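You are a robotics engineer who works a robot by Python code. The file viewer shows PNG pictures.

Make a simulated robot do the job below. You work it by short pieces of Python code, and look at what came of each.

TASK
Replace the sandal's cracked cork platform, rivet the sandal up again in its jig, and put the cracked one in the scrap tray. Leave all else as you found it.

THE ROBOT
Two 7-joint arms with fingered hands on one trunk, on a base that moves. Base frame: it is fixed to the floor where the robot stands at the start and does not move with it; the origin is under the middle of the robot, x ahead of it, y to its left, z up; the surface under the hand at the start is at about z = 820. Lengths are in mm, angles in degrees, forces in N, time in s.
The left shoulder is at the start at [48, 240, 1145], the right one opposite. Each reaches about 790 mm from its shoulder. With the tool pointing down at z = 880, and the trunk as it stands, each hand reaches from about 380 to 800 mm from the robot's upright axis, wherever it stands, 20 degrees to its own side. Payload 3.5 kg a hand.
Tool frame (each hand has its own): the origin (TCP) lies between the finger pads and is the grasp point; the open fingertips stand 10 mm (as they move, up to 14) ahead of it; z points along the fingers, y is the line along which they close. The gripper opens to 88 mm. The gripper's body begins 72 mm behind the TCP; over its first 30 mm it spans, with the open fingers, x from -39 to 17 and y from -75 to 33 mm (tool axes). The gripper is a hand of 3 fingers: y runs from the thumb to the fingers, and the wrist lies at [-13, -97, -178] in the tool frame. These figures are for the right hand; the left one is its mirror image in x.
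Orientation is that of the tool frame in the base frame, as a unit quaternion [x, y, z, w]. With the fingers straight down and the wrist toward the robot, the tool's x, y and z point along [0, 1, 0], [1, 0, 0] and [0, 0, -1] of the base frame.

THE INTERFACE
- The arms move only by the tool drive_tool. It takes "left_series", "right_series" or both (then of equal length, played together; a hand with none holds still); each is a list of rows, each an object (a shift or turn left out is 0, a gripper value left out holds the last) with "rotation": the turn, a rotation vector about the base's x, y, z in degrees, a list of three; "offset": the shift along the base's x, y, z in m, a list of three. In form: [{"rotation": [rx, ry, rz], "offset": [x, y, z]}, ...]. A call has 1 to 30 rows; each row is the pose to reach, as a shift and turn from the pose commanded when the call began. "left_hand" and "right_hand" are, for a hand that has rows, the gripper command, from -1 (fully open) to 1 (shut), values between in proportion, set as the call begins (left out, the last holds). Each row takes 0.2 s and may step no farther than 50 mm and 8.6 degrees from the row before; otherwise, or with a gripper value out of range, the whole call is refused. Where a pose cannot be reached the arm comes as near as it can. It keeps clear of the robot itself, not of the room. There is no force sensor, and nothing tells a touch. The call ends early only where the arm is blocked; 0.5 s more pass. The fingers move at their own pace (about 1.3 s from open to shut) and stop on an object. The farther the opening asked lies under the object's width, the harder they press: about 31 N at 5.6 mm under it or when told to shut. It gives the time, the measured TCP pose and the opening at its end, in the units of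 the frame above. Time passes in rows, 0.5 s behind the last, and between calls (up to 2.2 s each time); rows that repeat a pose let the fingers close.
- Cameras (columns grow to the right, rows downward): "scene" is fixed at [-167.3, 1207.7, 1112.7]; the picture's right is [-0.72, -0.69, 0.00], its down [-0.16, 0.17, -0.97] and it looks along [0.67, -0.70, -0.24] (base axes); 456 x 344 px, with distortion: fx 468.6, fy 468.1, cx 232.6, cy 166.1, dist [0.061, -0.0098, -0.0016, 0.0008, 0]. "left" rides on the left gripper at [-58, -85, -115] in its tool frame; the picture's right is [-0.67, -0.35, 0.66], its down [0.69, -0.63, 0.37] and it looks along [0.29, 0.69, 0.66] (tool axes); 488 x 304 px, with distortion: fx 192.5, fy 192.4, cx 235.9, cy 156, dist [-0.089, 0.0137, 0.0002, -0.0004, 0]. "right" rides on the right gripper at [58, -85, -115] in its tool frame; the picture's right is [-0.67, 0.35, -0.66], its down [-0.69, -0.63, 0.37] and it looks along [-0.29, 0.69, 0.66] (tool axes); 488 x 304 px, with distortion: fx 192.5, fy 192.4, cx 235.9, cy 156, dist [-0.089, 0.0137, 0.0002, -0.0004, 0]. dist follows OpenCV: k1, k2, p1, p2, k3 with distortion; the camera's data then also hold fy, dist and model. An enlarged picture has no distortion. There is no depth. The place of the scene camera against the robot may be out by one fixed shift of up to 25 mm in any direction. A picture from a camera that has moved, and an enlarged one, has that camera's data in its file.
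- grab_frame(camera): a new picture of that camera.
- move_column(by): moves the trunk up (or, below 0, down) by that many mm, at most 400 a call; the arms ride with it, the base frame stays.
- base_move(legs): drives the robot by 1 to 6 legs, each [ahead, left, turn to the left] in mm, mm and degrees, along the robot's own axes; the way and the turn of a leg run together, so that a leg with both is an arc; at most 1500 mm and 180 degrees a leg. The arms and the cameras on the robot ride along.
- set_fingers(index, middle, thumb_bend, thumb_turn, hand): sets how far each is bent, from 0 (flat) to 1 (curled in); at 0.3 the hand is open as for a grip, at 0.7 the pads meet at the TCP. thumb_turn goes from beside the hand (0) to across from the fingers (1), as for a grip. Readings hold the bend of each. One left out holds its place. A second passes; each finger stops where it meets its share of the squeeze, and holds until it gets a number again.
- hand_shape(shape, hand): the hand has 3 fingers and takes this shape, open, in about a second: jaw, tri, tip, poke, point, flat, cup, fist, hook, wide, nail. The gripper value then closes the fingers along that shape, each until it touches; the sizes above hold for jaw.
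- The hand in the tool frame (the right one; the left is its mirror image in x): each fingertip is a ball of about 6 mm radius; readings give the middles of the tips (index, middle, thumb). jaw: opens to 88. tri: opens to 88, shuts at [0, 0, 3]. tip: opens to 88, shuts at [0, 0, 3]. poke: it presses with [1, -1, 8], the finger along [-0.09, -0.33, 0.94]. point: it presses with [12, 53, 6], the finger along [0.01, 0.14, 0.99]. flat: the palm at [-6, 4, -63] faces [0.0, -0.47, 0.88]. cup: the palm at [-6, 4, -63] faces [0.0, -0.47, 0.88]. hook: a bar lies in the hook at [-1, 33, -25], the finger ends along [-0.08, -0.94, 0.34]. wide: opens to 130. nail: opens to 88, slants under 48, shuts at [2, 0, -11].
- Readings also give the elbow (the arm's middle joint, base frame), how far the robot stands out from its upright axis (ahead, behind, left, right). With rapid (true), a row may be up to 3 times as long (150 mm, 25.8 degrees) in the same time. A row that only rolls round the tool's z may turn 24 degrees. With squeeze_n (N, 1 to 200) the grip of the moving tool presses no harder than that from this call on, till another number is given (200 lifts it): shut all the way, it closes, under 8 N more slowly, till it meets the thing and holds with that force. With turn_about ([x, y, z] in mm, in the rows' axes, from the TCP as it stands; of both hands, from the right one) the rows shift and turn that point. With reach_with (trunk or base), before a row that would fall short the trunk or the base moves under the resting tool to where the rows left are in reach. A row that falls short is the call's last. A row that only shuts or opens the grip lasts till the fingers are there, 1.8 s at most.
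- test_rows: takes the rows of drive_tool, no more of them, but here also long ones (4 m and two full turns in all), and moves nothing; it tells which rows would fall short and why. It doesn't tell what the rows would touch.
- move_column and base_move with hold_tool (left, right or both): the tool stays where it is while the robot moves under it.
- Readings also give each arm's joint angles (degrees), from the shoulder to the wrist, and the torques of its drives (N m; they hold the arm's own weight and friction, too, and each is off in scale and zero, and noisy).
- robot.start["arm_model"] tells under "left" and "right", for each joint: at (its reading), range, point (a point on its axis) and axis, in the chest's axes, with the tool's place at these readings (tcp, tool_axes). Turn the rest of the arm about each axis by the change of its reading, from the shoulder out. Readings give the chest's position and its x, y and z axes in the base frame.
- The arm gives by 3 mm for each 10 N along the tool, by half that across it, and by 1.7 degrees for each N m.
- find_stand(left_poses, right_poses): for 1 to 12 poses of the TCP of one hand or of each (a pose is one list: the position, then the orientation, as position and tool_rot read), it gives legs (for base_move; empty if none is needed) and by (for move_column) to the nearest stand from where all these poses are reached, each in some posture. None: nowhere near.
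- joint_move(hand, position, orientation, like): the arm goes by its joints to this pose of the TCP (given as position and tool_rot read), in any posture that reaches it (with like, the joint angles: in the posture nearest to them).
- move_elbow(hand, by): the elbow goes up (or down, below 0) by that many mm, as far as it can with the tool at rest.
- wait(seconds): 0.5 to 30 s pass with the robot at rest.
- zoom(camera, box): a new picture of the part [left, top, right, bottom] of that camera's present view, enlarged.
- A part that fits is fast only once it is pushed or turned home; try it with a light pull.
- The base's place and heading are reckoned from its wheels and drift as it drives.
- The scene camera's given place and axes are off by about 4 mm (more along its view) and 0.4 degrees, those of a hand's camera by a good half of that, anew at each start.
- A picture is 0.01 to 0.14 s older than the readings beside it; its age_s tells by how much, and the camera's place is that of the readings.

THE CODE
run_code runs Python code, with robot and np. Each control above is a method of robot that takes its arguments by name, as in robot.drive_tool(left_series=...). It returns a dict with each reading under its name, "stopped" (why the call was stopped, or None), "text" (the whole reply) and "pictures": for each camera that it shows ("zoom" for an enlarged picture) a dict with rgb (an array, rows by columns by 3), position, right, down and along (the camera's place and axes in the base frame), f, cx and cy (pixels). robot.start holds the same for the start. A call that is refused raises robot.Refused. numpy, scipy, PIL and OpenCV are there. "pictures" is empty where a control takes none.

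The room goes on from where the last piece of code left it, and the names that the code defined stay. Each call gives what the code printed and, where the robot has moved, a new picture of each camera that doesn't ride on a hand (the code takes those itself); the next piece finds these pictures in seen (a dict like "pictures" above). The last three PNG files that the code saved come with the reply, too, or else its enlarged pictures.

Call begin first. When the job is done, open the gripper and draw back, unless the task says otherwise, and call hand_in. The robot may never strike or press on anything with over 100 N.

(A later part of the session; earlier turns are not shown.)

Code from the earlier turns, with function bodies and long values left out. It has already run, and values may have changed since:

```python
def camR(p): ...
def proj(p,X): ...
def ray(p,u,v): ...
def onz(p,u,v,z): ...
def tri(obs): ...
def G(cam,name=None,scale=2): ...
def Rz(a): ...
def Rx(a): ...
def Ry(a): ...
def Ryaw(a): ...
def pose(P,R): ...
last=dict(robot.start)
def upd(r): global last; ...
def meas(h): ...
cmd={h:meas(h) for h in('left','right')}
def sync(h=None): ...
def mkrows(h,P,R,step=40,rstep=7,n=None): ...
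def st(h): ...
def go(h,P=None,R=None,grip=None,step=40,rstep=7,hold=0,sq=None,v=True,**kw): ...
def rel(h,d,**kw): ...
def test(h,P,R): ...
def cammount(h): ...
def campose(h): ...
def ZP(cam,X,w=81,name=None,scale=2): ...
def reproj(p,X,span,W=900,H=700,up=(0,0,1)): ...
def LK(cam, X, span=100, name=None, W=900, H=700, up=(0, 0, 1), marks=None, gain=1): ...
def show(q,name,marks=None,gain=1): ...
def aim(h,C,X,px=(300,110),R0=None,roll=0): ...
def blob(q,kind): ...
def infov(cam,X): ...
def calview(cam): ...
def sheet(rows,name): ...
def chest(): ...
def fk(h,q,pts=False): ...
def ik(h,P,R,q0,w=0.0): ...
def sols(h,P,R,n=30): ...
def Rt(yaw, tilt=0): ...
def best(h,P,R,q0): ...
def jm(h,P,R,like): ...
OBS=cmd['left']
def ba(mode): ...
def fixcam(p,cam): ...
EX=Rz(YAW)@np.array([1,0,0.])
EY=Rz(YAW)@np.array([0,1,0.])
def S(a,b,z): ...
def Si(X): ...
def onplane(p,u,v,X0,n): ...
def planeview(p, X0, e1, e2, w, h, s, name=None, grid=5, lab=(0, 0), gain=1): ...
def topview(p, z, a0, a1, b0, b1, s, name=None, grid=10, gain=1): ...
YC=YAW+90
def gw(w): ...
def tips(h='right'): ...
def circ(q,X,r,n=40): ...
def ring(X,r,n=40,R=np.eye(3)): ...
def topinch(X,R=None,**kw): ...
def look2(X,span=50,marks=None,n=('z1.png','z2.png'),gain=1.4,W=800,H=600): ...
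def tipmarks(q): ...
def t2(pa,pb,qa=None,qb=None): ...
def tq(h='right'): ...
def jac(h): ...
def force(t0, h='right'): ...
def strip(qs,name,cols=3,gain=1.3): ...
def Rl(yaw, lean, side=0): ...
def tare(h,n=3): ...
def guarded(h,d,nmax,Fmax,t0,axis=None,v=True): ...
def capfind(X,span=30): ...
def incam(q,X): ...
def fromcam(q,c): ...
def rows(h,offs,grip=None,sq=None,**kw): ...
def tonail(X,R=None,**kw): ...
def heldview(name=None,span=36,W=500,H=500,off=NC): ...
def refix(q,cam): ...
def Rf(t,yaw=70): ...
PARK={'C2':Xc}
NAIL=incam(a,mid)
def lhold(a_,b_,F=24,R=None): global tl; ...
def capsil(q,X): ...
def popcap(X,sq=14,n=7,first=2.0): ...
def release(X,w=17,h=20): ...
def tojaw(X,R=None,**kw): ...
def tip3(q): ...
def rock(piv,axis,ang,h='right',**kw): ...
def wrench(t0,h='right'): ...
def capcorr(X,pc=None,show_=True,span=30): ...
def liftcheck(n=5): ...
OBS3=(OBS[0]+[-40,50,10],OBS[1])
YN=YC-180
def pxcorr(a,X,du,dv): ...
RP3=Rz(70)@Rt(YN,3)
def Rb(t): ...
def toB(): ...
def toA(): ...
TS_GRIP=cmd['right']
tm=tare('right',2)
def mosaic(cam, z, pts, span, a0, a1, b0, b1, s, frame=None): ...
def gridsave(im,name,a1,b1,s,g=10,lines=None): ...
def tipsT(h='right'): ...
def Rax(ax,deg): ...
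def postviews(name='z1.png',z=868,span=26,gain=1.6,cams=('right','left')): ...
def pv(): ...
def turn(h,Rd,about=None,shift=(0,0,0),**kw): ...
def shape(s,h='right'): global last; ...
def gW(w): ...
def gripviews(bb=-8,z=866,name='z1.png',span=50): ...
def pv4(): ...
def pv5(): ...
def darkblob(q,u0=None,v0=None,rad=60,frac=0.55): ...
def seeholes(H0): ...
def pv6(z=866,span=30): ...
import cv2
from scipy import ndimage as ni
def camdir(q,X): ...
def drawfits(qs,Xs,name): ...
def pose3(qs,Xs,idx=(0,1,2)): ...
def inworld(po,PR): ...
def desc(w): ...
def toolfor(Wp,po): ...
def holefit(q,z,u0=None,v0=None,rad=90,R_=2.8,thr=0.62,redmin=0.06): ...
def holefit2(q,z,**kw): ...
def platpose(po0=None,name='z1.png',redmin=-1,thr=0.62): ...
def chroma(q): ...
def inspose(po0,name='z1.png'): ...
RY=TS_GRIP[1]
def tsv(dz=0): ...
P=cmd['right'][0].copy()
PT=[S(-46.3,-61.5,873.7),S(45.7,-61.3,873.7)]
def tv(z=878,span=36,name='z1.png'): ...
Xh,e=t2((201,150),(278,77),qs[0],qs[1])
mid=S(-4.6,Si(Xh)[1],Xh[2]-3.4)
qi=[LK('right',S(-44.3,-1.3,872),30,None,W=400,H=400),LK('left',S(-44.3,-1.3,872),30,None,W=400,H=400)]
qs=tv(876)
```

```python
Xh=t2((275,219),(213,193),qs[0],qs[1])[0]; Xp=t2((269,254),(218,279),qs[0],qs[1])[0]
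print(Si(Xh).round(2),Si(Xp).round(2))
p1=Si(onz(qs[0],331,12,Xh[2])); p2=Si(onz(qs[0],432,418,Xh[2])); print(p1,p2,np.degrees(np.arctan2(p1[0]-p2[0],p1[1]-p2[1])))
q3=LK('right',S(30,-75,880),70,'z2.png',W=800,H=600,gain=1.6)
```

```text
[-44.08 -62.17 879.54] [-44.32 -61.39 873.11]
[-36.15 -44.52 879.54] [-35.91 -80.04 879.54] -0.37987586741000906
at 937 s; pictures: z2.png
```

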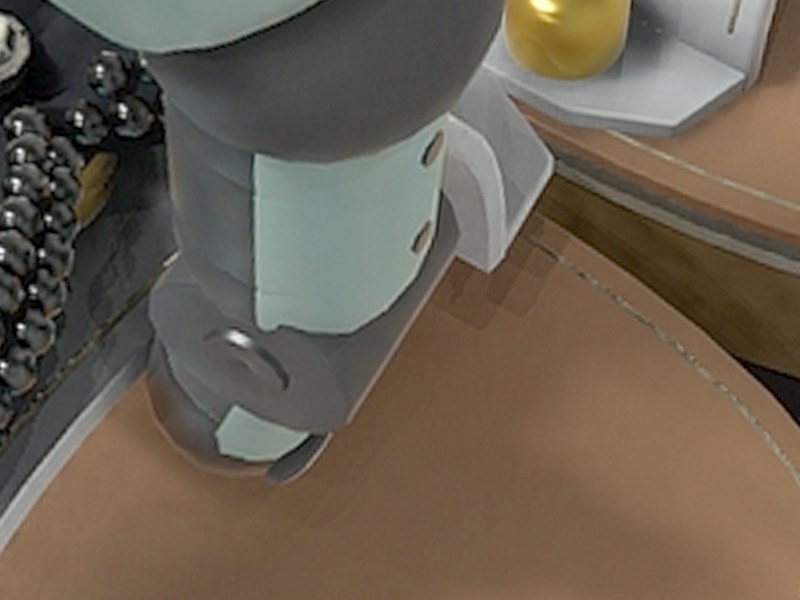

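```python
rel('right',-0.5*EX+0.5*EY+np.array([0,0,-3]),step=2,v=False)
t0=tare('right')
for dz in [1.5,1.5,1.5]:
    rel('right',[0,0,-dz],v=False); f=force(t0); print(f.round(1),last['right_gripper_width'])
qs=tv(873)
```

```text
[-0.3 -0.4  0.4] 31.0
[-0.4 -1.1  1.2] 31.0
[-0.6 -1.3  1.4] 31.0
at 940 s; pictures: scene, z1.png
```

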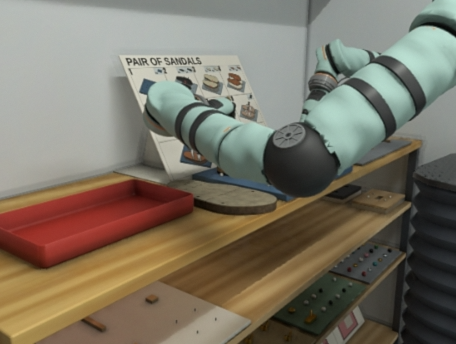

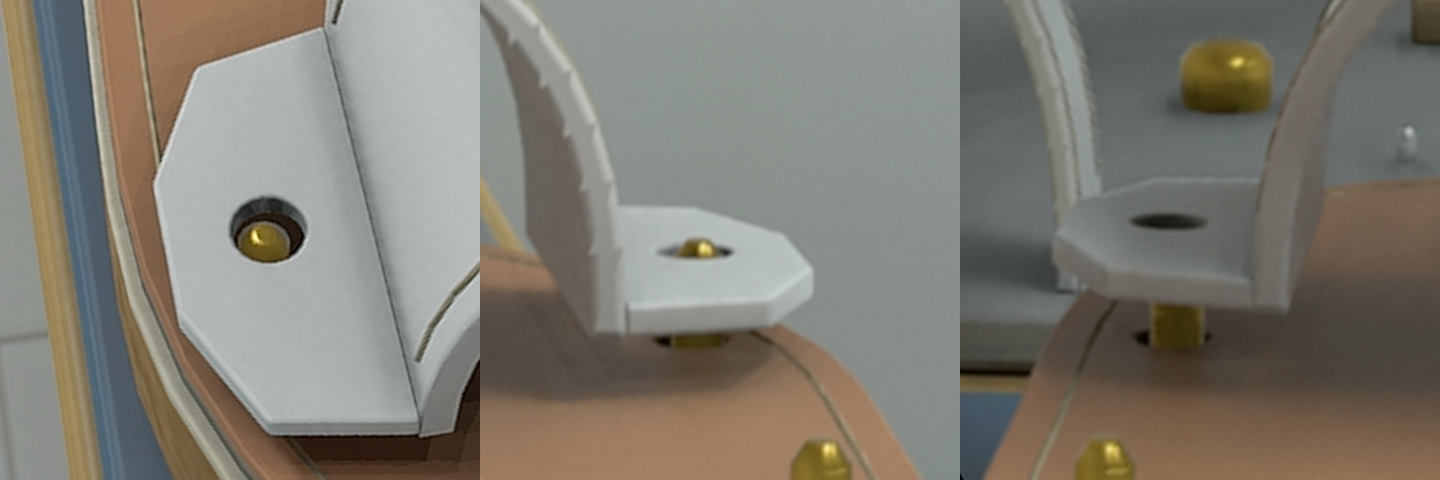

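```python
rel('right',-0.3*EX-0.4*EY+np.array([0,0,-1.0]),v=False); print(force(t0).round(1))
rel('right',[0,0,-1.5],v=False); f=force(t0); print(f.round(1))
qs=tv(872)
```

```text
[-0.1 -0.5  0.8]
[-0.1 -0.6  0.6]
at 941 s; pictures: scene, z1.png
```

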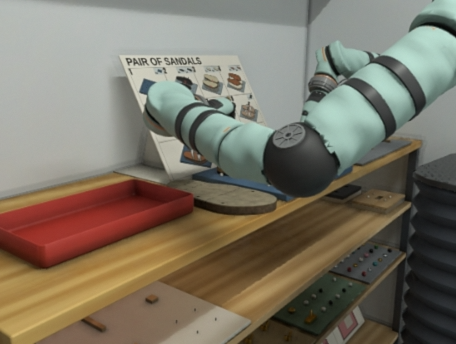

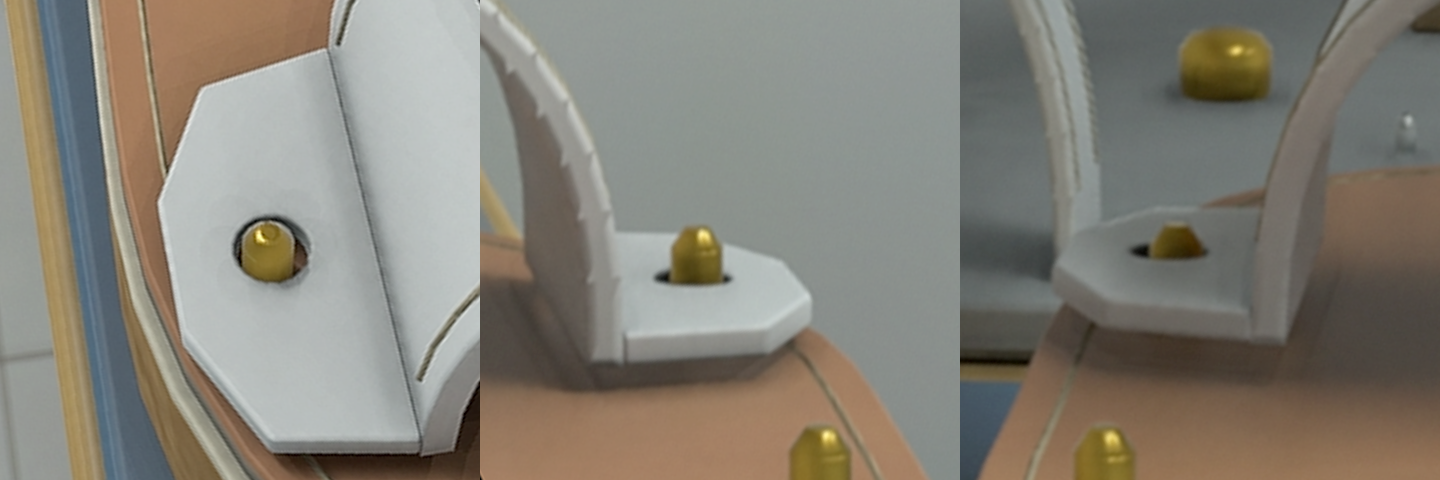

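```python
for dz in [1.5,1.2,0.8]:
    rel('right',-0.1*EX+np.array([0,0,-dz]),v=False); f=force(t0); print(f.round(1),last['right_gripper_width'])
    if f[2]>1.8: break
TS_SET=(cmd['right'][0].copy(),cmd['right'][1].copy()); print(Si(TS_SET[0]))
go('right',grip=1,sq=1,hold=2,v=False)
go('right',grip=gw(48),sq=3,hold=5)
qs=tv(870)
rel('right',[0,0,12],step=6,v=False); print(force(t0).round(1))
rel('right',[0,0,40],step=20)
q=LK('left',S(0,-61,890),150,'z2.png',W=1000,H=600,gain=1.4)
```

```text
[ 0.  -0.1  0.6] 31.1
[ 0.  -0.7  0.8] 31.1
[ 0.1 -0.1  0.4] 31.1
[ -1.26 -59.79 894.9 ]
right P=[437.9 328.2 895.4] dP=[0.23 1.03 0.5 ] dR=[ 0.02 -0.02 -0.05] w=47.1
[-0.2 -0.3  0.6]
right P=[437.  325.9 946.3] dP=[-0.67 -1.27 -0.6 ] dR=[-0.1  -0.03 -0.05] w=47.1
at 947 s; pictures: scene, z1.png, z2.png
```

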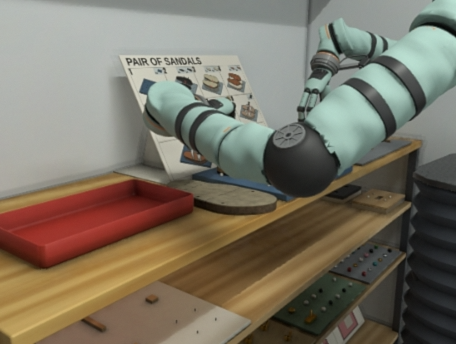

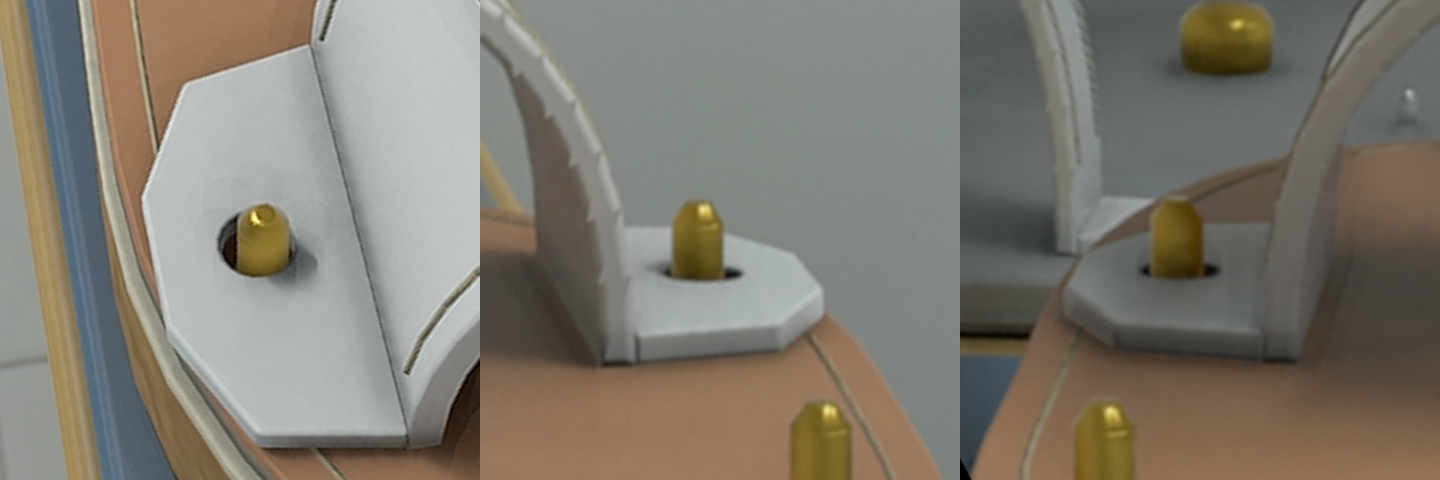

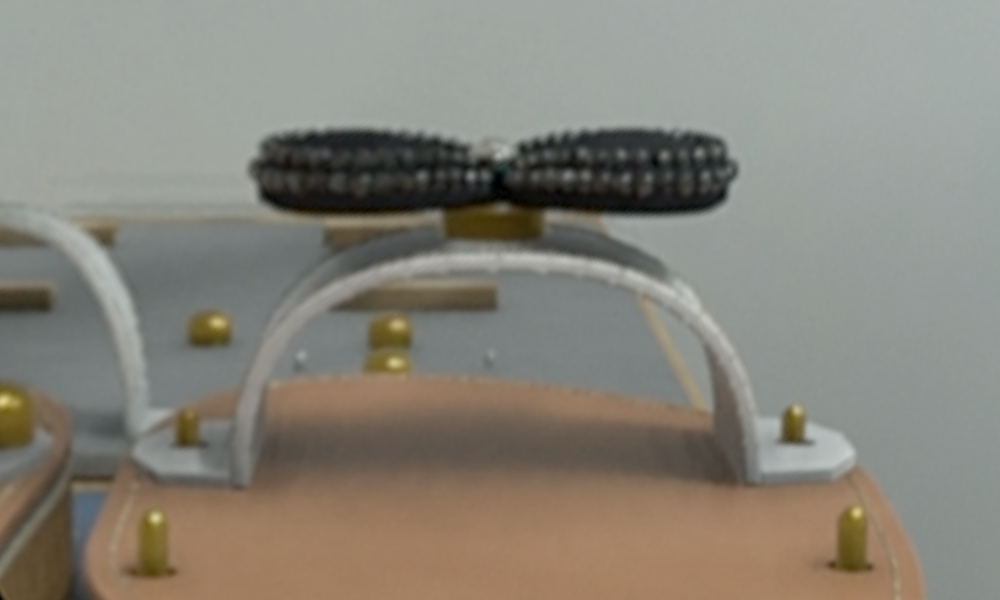

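```python
import linecache
go('right',S(0,-160,965),step=30,v=False)
RC4=Rt(YC,-4)
go('right',np.array([530,60,930.]),RC4,step=35,v=False)
r_=shape('nail')
go('right',grip=gw(17),sq=20,hold=3,v=False)
ZC=833.3
tonail(PARK['C4']*[1,1,0]+[0,0,858],RC4,step=25)
def capfit(q,z,X0=None,tilt=False):
    """fit the cap's outline to the gold mask; only true outline points (gold against non-gold, not under a finger) count"""
    a_=cv2.GaussianBlur(q['rgb'].astype(np.float32),(0,0),1.2)+1
    m=((a_[...,2]/a_[...,1]<0.56)&(a_[...,1]/a_[...,0]>0.60)&(a_[...,1]>14))
    m=ni.binary_opening(m,iterations=2); lab,n=ni.label(m); H,W=m.shape
    k=1+np.argmax([ (lab==i+1).sum()/(1+(np.hypot(*(np.array(ni.center_of_mass(lab==i+1))-[H/2,W/2]))/(0.2*W))**2) for i in range(n)])
    mm=ni.binary_fill_holes(lab==k)
    cs,_=cv2.findContours(mm.astype(np.uint8),cv2.RETR_EXTERNAL,cv2.CHAIN_APPROX_NONE); c=max(cs,key=len)[:,0,:].astype(np.float32)[::3]
    cy,cx=ni.center_of_mass(mm); x0=onz(q,cx,cy,z)[:2]
    def res(p):
        uv=proj(q,capsil(q,[p[0],p[1],z])).astype(np.float32)
        d=np.array([cv2.pointPolygonTest(uv,(float(u),float(v)),True) for u,v in c])  # + inside
        return np.where(d>0,np.minimum(d,3.0+0.02*d),d)
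    best=None
    for dx in [(0,0),(1,0),(-1,0),(0,1),(0,-1)]:
        from scipy.optimize import minimize
        f=minimize(lambda p:(res(p)**2).sum(),x0+dx,method='Nelder-Mead',options=dict(xatol=0.02,fatol=0.5,initial_simplex=np.array([x0+dx,x0+dx+[0.7,0],x0+dx+[0,0.7]])))
        if best is None or f.fun<best.fun: best=f
    return np.array([*best.x,z])
a=LK('right',PARK['C4']+[0,0,6],50,W=700,H=600); N=fromcam(a,NAIL)
Xc=capfit(a,ZC); print(Xc.round(2),N.round(2))
show(a,'z1.png',[N,capsil(a,Xc)],1.3)
```

```text
right P=[545.7  43.9 847. ] dP=[-0.67 -0.15  0.33] dR=[-0.22  0.01  0.31] w=16.4
[545.4   42.76 833.3 ] [543.9   41.63 858.84]
at 955 s; pictures: scene, z1.png
```

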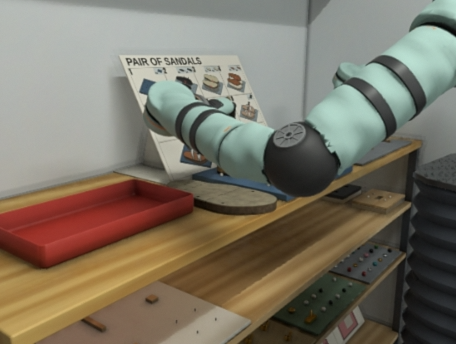

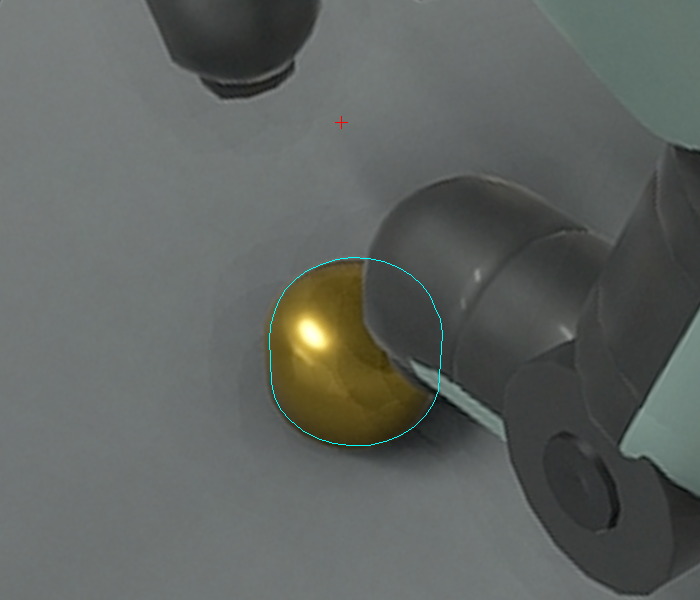

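```python
def cap_down(Xc,N):
    global tm
    d=Xc-N
    rel('right',[d[0],d[1],d[2]+12],step=12,v=False); tm=tare('right',2)
    rel('right',[0,0,-5],v=False); print(force(tm).round(1))
    for i in range(9):
        rel('right',[0,0,-1.0],v=False); f=force(tm); print(round(cmd['right'][0][2],1),f.round(1))
        if f[2]>2: break
    a=heldview(W=700,H=600,span=45); N=fromcam(a,NAIL)
    Xc=capfit(a,N[2]-2.5); print('cap-N',((Xc-N)@np.array([EX,EY]).T).round(2),'N z',N[2].round(1))
    show(a,'z1.png',[N,capsil(a,Xc)],1.3)
    return Xc,N
Xc,N=cap_down(Xc,N)
```

```text
[-0.4  0.   0.4]
827.1 [-0.1 -0.3  0.5]
826.1 [ 0.4 -0.  -0.3]
825.1 [ 0.4  0.  -0.6]
824.1 [-0.  -0.3  0.6]
823.1 [-1.1 -0.2  3.3]
cap-N [-1.37 -0.08] N z 836.5
at 960 s; pictures: scene, z1.png
```

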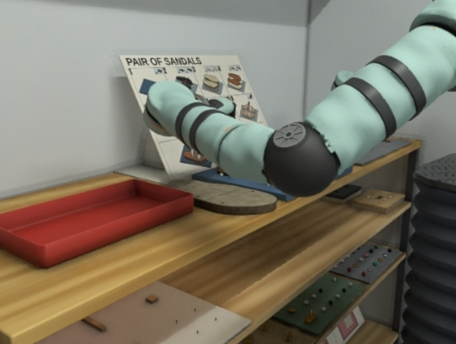

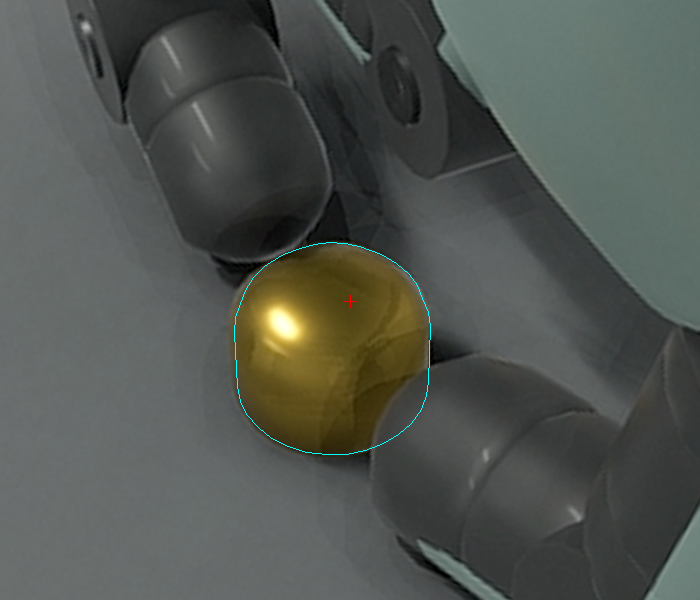

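```python
def cap_close(Xc,N,sq=6):
    d=Xc-N
    rel('right',[d[0],d[1],1.8],v=False); rel('right',[0,0,-1.2],v=False); print(force(tm).round(1))
    qs=[heldview(W=400,H=400)]; N=fromcam(qs[0],NAIL); X=capfit(qs[0],N[2]-2.7); print('before',((X-N)@np.array([EX,EY]).T).round(2))
    go('right',grip=1,sq=sq,hold=3,v=False); print(last['right_fingertips'][::2],force(tm).round(1))
    qs.append(heldview(W=400,H=400))
    for dz in (3,5):
        rel('right',[0,0,dz],v=False); print(last['right_fingertips'][::2],force(tm).round(1)); qs.append(heldview(W=400,H=400))
    N=fromcam(qs[-1],NAIL); X=capfit(qs[-1],N[2]-2.7); print('held',((X-N)@np.array([EX,EY]).T).round(2))
    strip(qs,'z1.png',4)
cap_close(Xc,N)
```

```text
[-0.4 -0.4  1.2]
before [ 0.41 -0.11]
[[3.5, 9.2, -9.1], [1.7, -12.3, -12.4]] [ 0.3  0.4 -0.4]
[[3.5, 9.2, -9.1], [2.2, -12.0, -11.9]] [-0.4  0.2  0.4]
[[3.5, 9.2, -9.1], [2.2, -12.0, -11.9]] [ 0.2  0.1 -0.2]
held [-0.13 -1.99]
at 964 s; pictures: scene, z1.png
```

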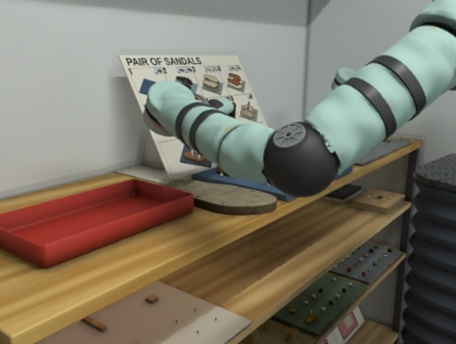

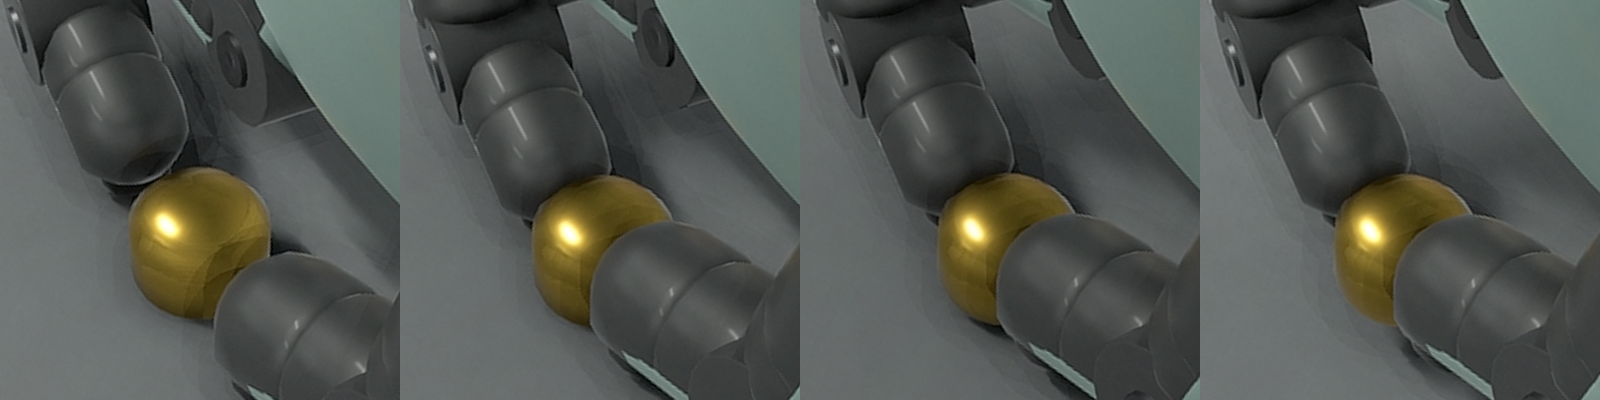

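```python
rel('right',[0,0,95],step=20,v=False)
tonail(S(47,-160,950),step=25,v=False)
tonail(S(47,-61.3,950),step=25,v=False)
tonail(S(47,-61.3,915),step=15,v=False); tr=tare('right',2)
for i in range(4):
    rel('right',[0,0,-6.5],v=False); f=force(tr); print(f.round(1))
    if abs(f).max()>2: break
print(last['right_fingertips'][::2])
a,b=look2(S(47,-61.3,879),44,W=700,H=700,gain=1.5)
```

```text
[-0.2 -0.6  0.8]
[ 0.3 -0.1  0.7]
[-0.1 -0.5  0.9]
[ 0.1 -0.5  1. ]
[[3.0, 7.7, -10.3], [3.2, -11.5, -12.4]]
at 973 s; pictures: scene, z1.png, z2.png
```

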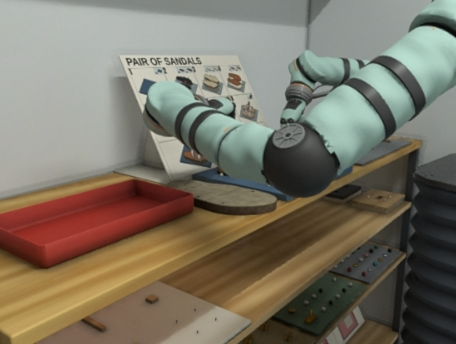

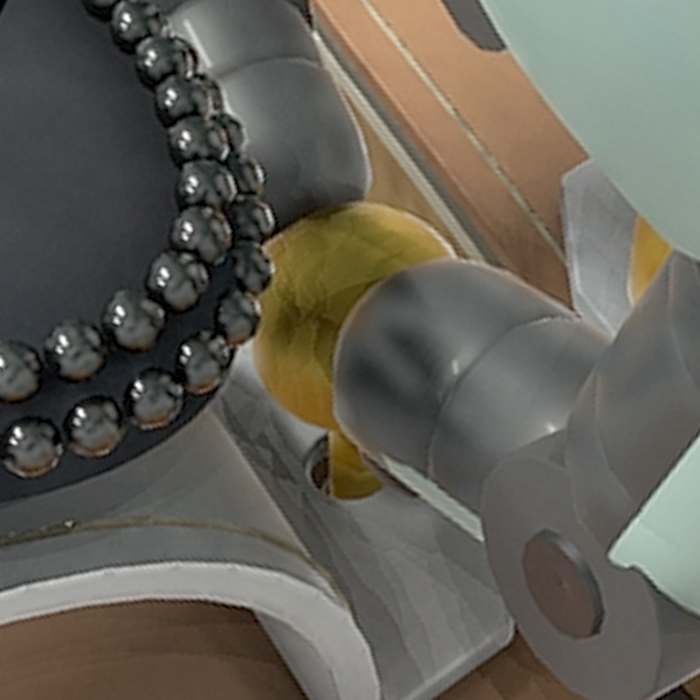

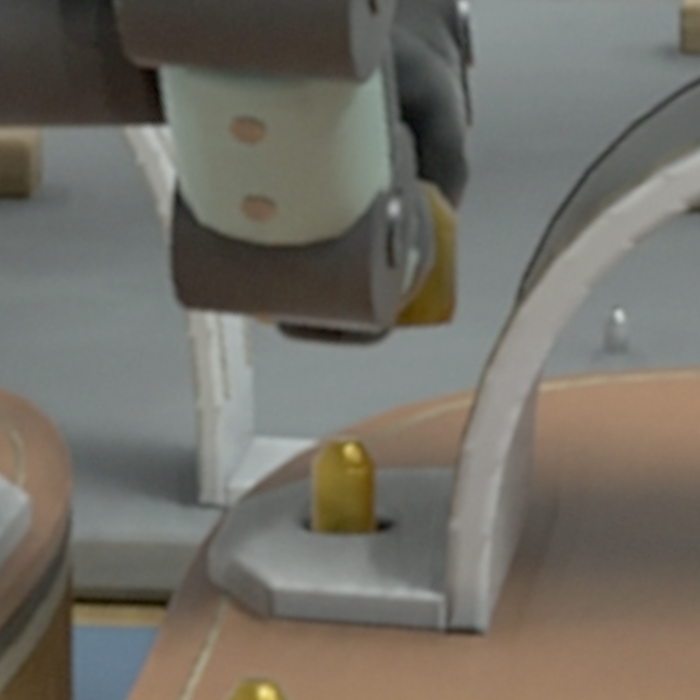

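```python
Xc,e1=t2((355,317),(356,253)); Xp,e2=t2((361,476),(344,524)); print(Si(Xc).round(2),e1,Si(Xp).round(2),e2)
def postsil(q,X):
    pts=np.vstack([ring(np.asarray(X)+[0,0,z],r,24) for r,z in [(1.95,0),(1.95,4.3),(0.9,6.1)]]); uv=proj(q,pts).astype(np.float32)
    idx=cv2.convexHull(uv,returnPoints=False).ravel(); return pts[np.r_[idx,idx[0]]]
show(a,'z1.png',[capsil(a,Xc),postsil(a,Xp)],1.5); show(b,'z2.png',[capsil(b,Xc),postsil(b,Xp)],1.5)
```

```text
[ 46.54 -63.24 884.73] 0.31311996322701324 [ 47.31 -62.63 867.38] 0.23646486773684697
at 973 s; pictures: z1.png, z2.png
```

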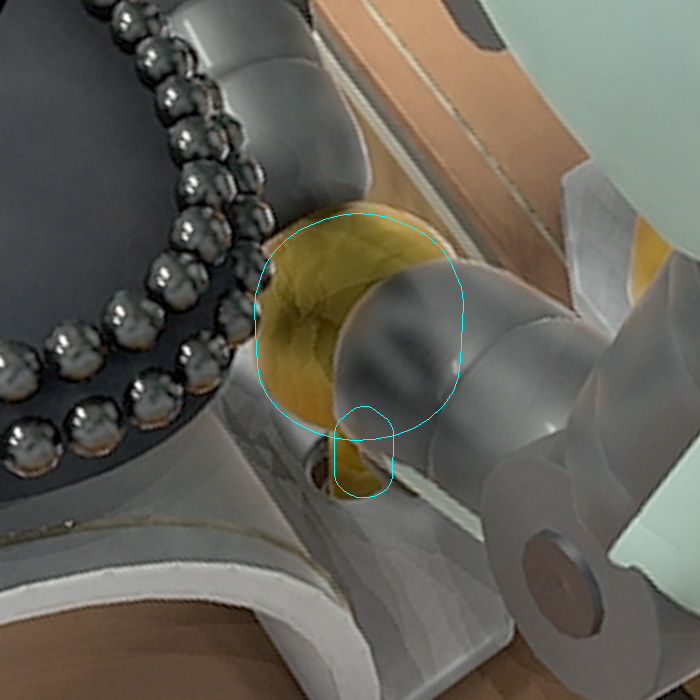

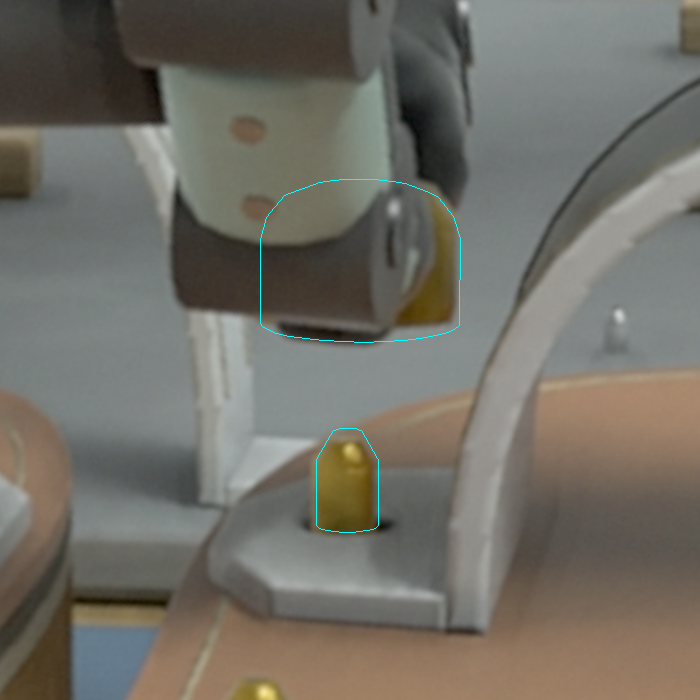

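```python
rel('right',0.75*EX+0.5*EY+np.array([0,0,-5.0]),step=3,v=False)
qs=list(look2(S(47,-61.3,876),36,W=450,H=450,gain=1.5))
tot=5
for dz in [1.5,1.2,1.2,1.2,1.2,1.0,0.8,0.8,0.8]:
    rel('right',[0,0,-dz],v=False); tot+=dz; f=force(tr); print(round(tot,1),round(cmd['right'][0][2],1),f.round(1))
    if f[2]>2.2: break
qs+=list(look2(S(47,-61.3,874),36,W=450,H=450,gain=1.5))
strip(qs,'z1.png',cols=2,gain=1.5)
```

```text
6.5 871.2 [ 0.4 -0.9  1.3]
7.7 870.0 [ 0.5 -0.2  0.7]
8.9 868.8 [ 0.4 -0.7  1.2]
10.1 867.6 [ 0.4 -1.   1.5]
11.3 866.4 [ 0.2 -1.1  1.2]
12.3 865.4 [-0.1 -1.4  2.6]
at 976 s; pictures: scene, z2.png, z1.png
```

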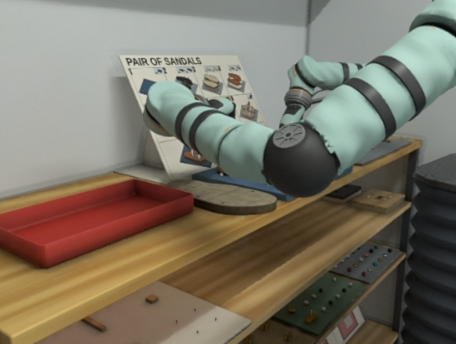

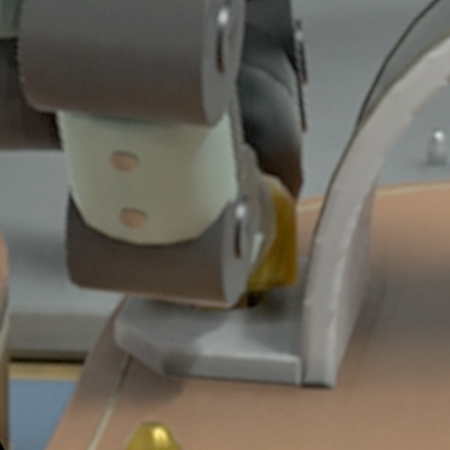

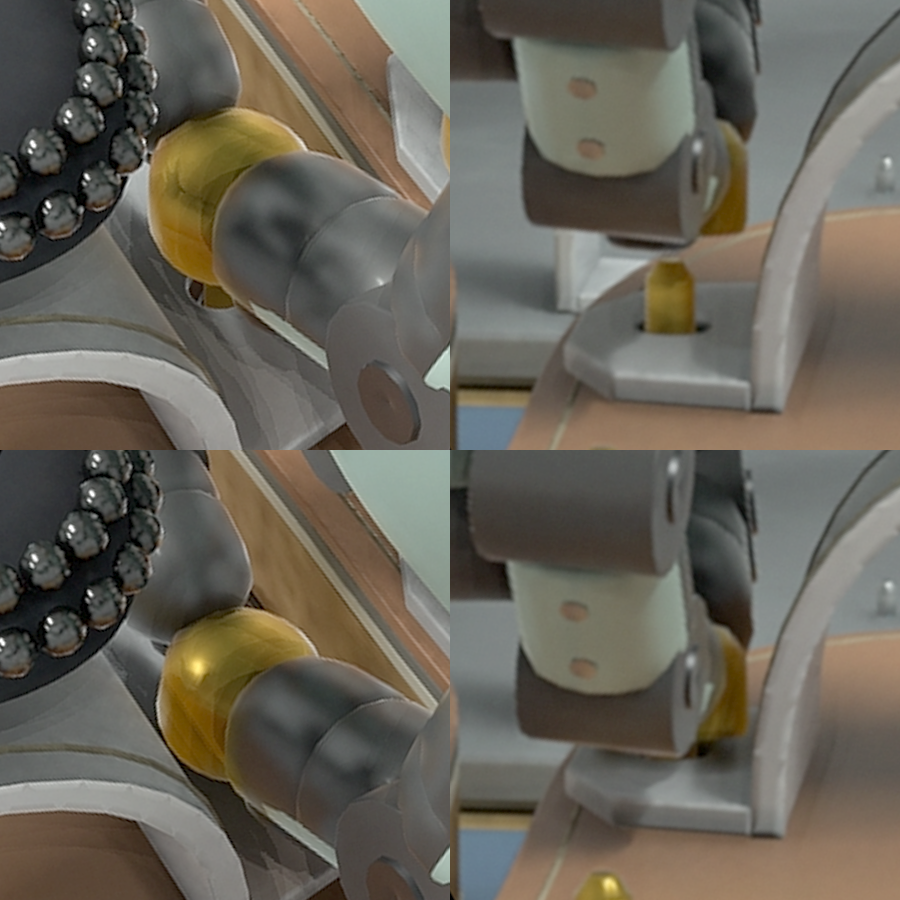

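```python
rel('right',[0,0,0.6],v=False)
q=release(S(47,-61.3,873),w=17,h=20)
rel('right',[0,0,45],step=15)
a,b=look2(S(47,-61.3,873),44,W=600,H=500,gain=1.5)
```

```text
[[1.9, 7.9, -9.9], [1.9, -13.3, -11.3]]
[[2.4, 14.0, -9.6], [1.6, -14.8, -10.9]]
right P=[487.4 333.9 930.2] dP=[-0.45  0.84 -0.77] dR=[-0.1   0.01  0.18] w=16.9
at 981 s; pictures: scene, s.png, z1.png, z2.png
```

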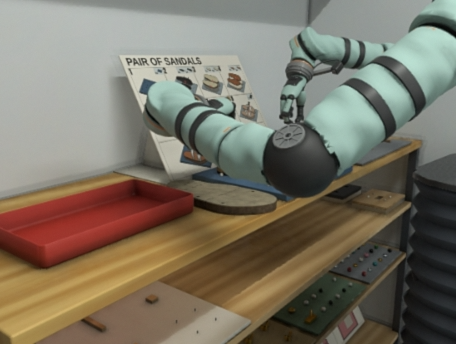

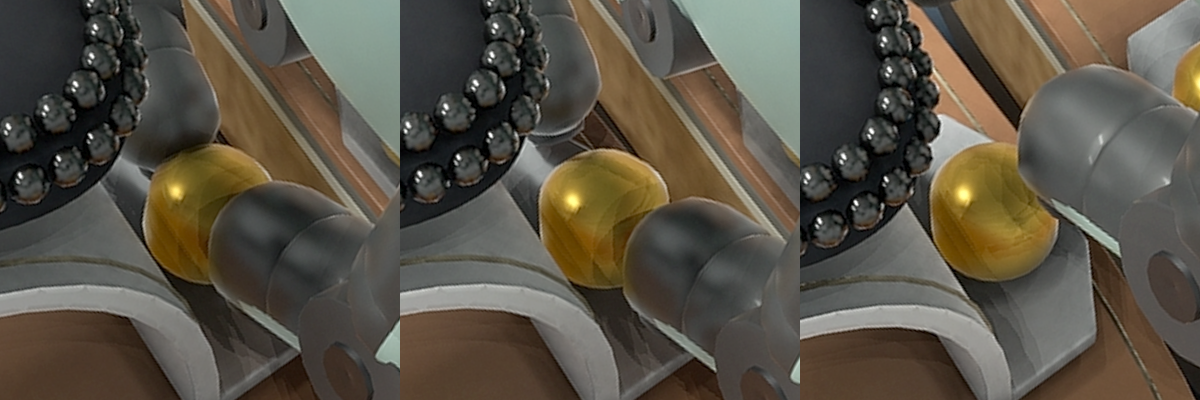

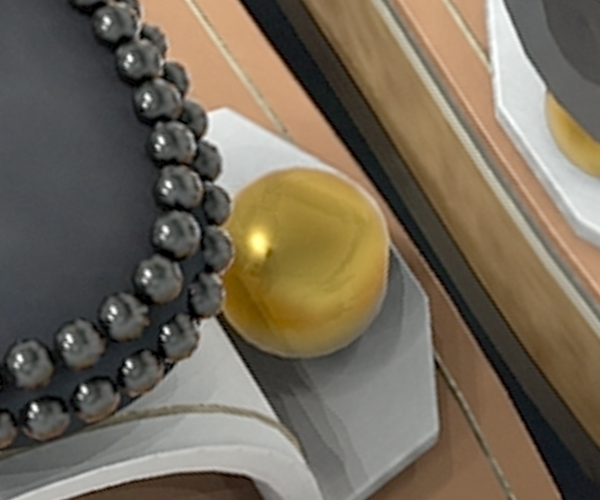

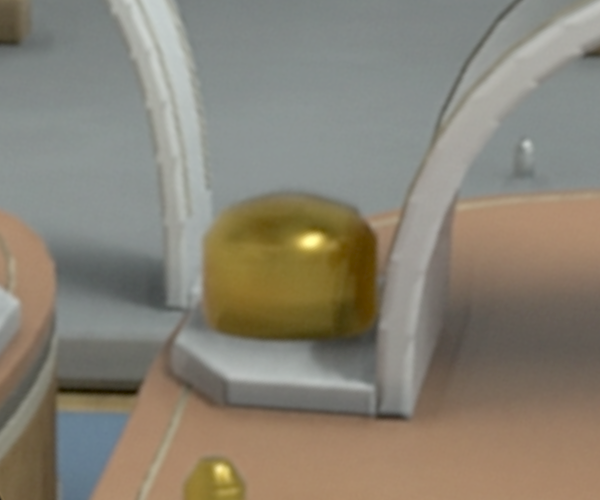

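```python
go('left',*OBS3,step=30,v=False)
rel('right',[0,0,60],step=30,v=False)
toA(); print(last['right_joint angles'],last['right_elbow'])
print(test('right',PARK['C3']*[1,1,0]+[0,0,850],RP3).split('\n')[0])
tonail(PARK['C3']*[1,1,0]+[0,0,960],RP3,grip=gw(17),sq=20,step=35)
tonail(PARK['C3']*[1,1,0]+[0,0,858],RP3,step=25); print(last['right_joint angles'],last['right_elbow'])
a=LK('right',PARK['C3']+[0,0,6],50,W=700,H=600); N=fromcam(a,NAIL)
Xc=capfit(a,ZC); print(Xc.round(2),N.round(2))
show(a,'z1.png',[N,capsil(a,Xc)],1.3)
r=G('right','r.png',2)
```

```text
None right P=[ 430.2  279.9 1079.6] dP=[ 0.2 -0.1 -0.4] dR=[-0.25 -0.04  0.05] w=16.9 [136.4, 38.3, -100.4, 113.8, -118.6, 95.4, -88.6]
[136.4, 38.3, -100.4, 113.8, -118.6, 95.4, -88.6] [300.1, 35.6, 1371.2]
every row is in reach
right P=[486.8 148.8 948.4] dP=[ 0.45 -0.09 -0.29] dR=[-0.38  0.07  0.06] w=16.9
right P=[487.2 149.5 847.7] dP=[0.85 0.61 1.01] dR=[-0.38  0.07  0.06] w=16.9
[102.7, 48.4, -117.3, 117.0, -160.0, 73.8, -73.2] [348.2, -63.5, 1213.8]
[485.81 150.29 833.3 ] [486.63 151.66 860.06]
at 992 s; pictures: scene, z1.png, r.png
```

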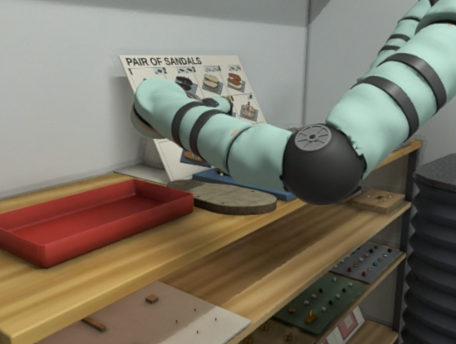

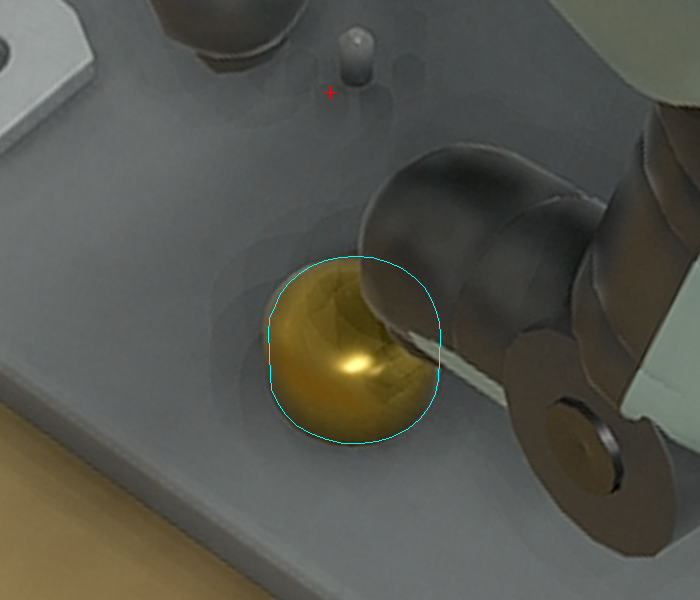

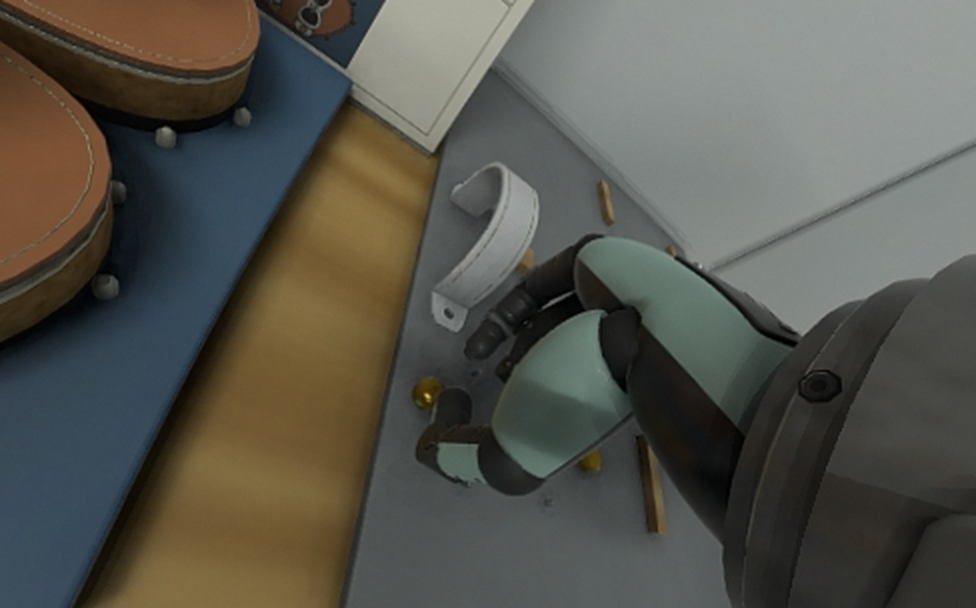

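```python
Xc,N=cap_down(Xc,N)
r=G('right','r.png',2)
```

```text
[ 0.1 -0.2 -0.2]
825.9 [-0.5 -0.1  1.1]
824.9 [-0.4 -0.   0.8]
823.9 [-0.4 -0.2  0.6]
822.9 [ 0.5 -0.6  0.7]
821.9 [-1.3 -1.   4.3]
cap-N [-0.66  1.09] N z 836.3
at 996 s; pictures: scene, z1.png, r.png
```

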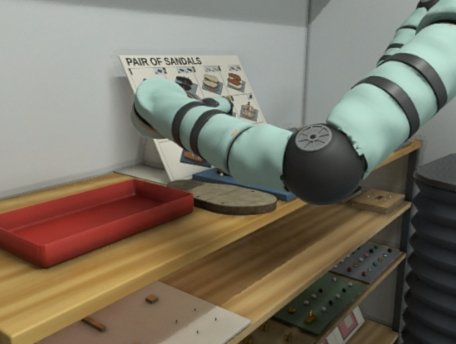

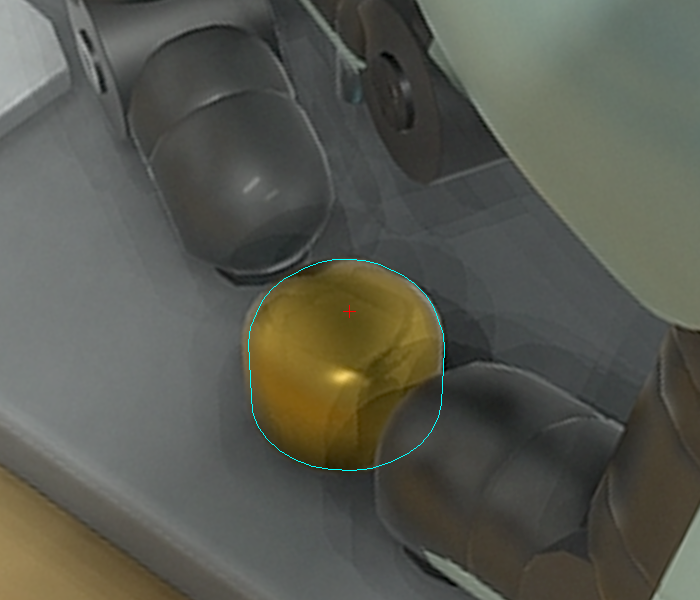

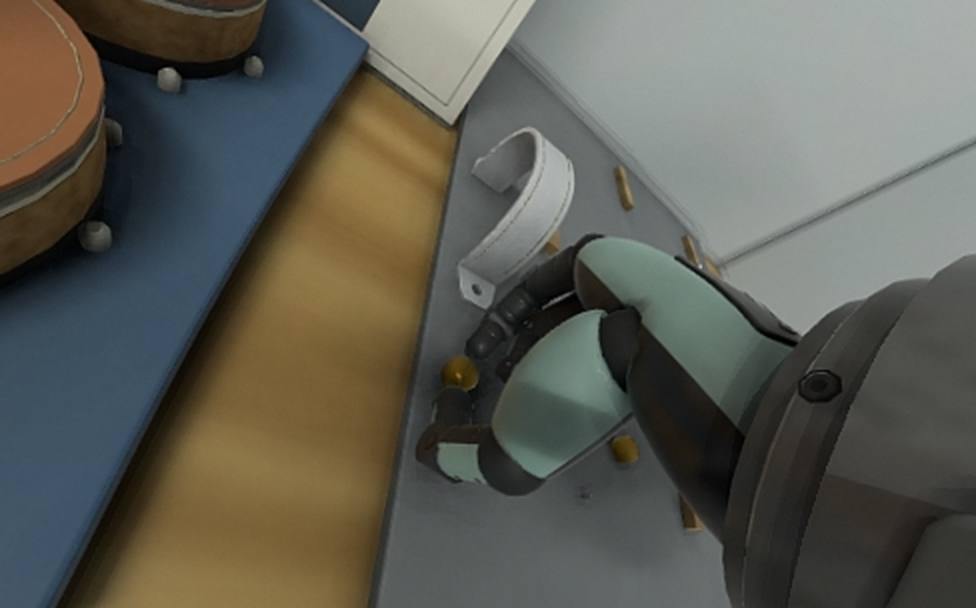

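```python
cap_close(N+(Xc-N)*0.9,N)
```

```text
[-0.1  0.5  4. ]
before [ 0.95 -0.52]
[[3.3, 8.8, -10.7], [1.8, -12.0, -12.3]] [ 0.2 -0.1  0.2]
[[3.3, 8.8, -10.7], [1.8, -12.0, -12.3]] [-0.1 -0.2  0.6]
[[3.3, 8.8, -10.7], [1.8, -12.0, -12.3]] [-0.2 -0.8  0.6]
held [-0.2   0.98]
at 1000 s; pictures: scene, z1.png
```

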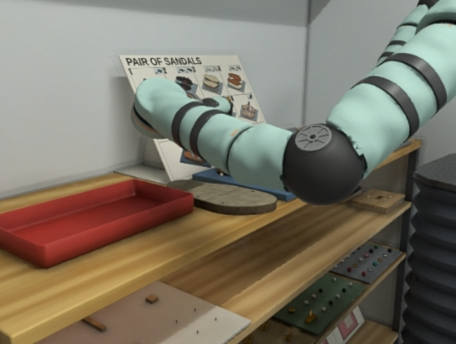

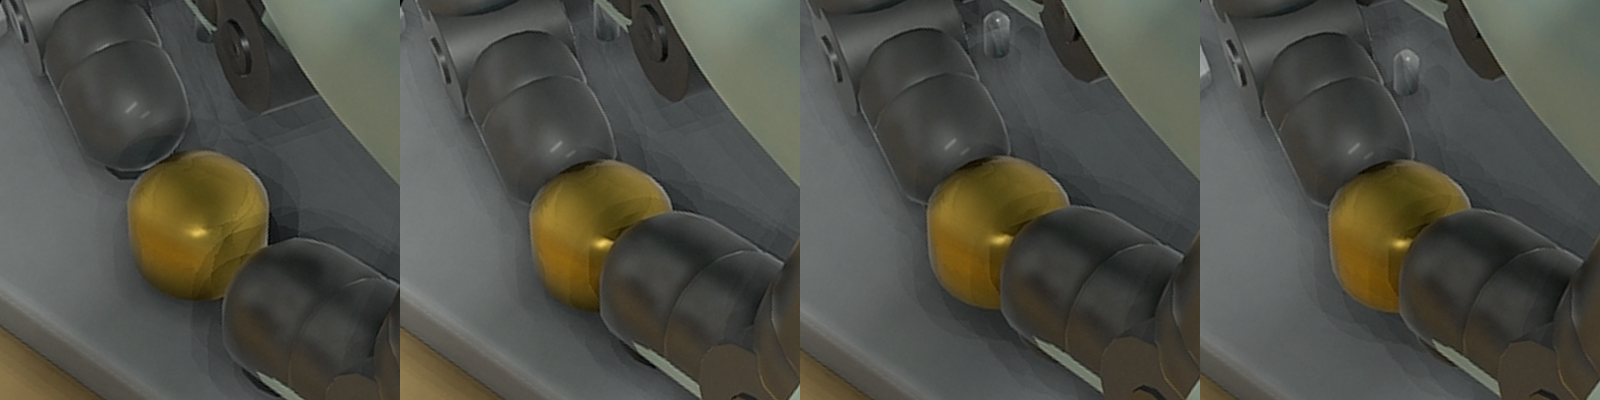

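```python
rel('right',[0,0,105],step=20,v=False)
tonail([450,290,955],Rz(30)@Rt(YN,3),step=22,rstep=5,v=False)
tonail(S(-44.5,-61.5,955),Rt(YN,3),step=22,rstep=5); print(last['right_joint angles'])
tonail(S(-44.5,-61.5,917),step=15,v=False); tr=tare('right',2)
for i in range(4):
    rel('right',[0,0,-7],v=False); f=force(tr); print(f.round(1))
    if abs(f).max()>2.2: break
print(last['right_fingertips'][::2])
a,b=look2(S(-44.5,-61.5,879),44,W=700,H=700,gain=1.5)
```

```text
right P=[394.3 319.6 943.6] dP=[ 0.96  0.36 -0.09] dR=[0.04 0.13 0.07] w=7.5
[117.6, 10.7, -99.3, 88.3, -117.6, 123.6, -44.0]
[-0.2 -0.2  1.5]
[-0.2 -0.2  0.9]
[-0.1  0.1  0.7]
[-0.3  0.1  1. ]
[[3.8, 7.6, -10.8], [2.6, -12.2, -11.8]]
at 1010 s; pictures: scene, z1.png, z2.png
```

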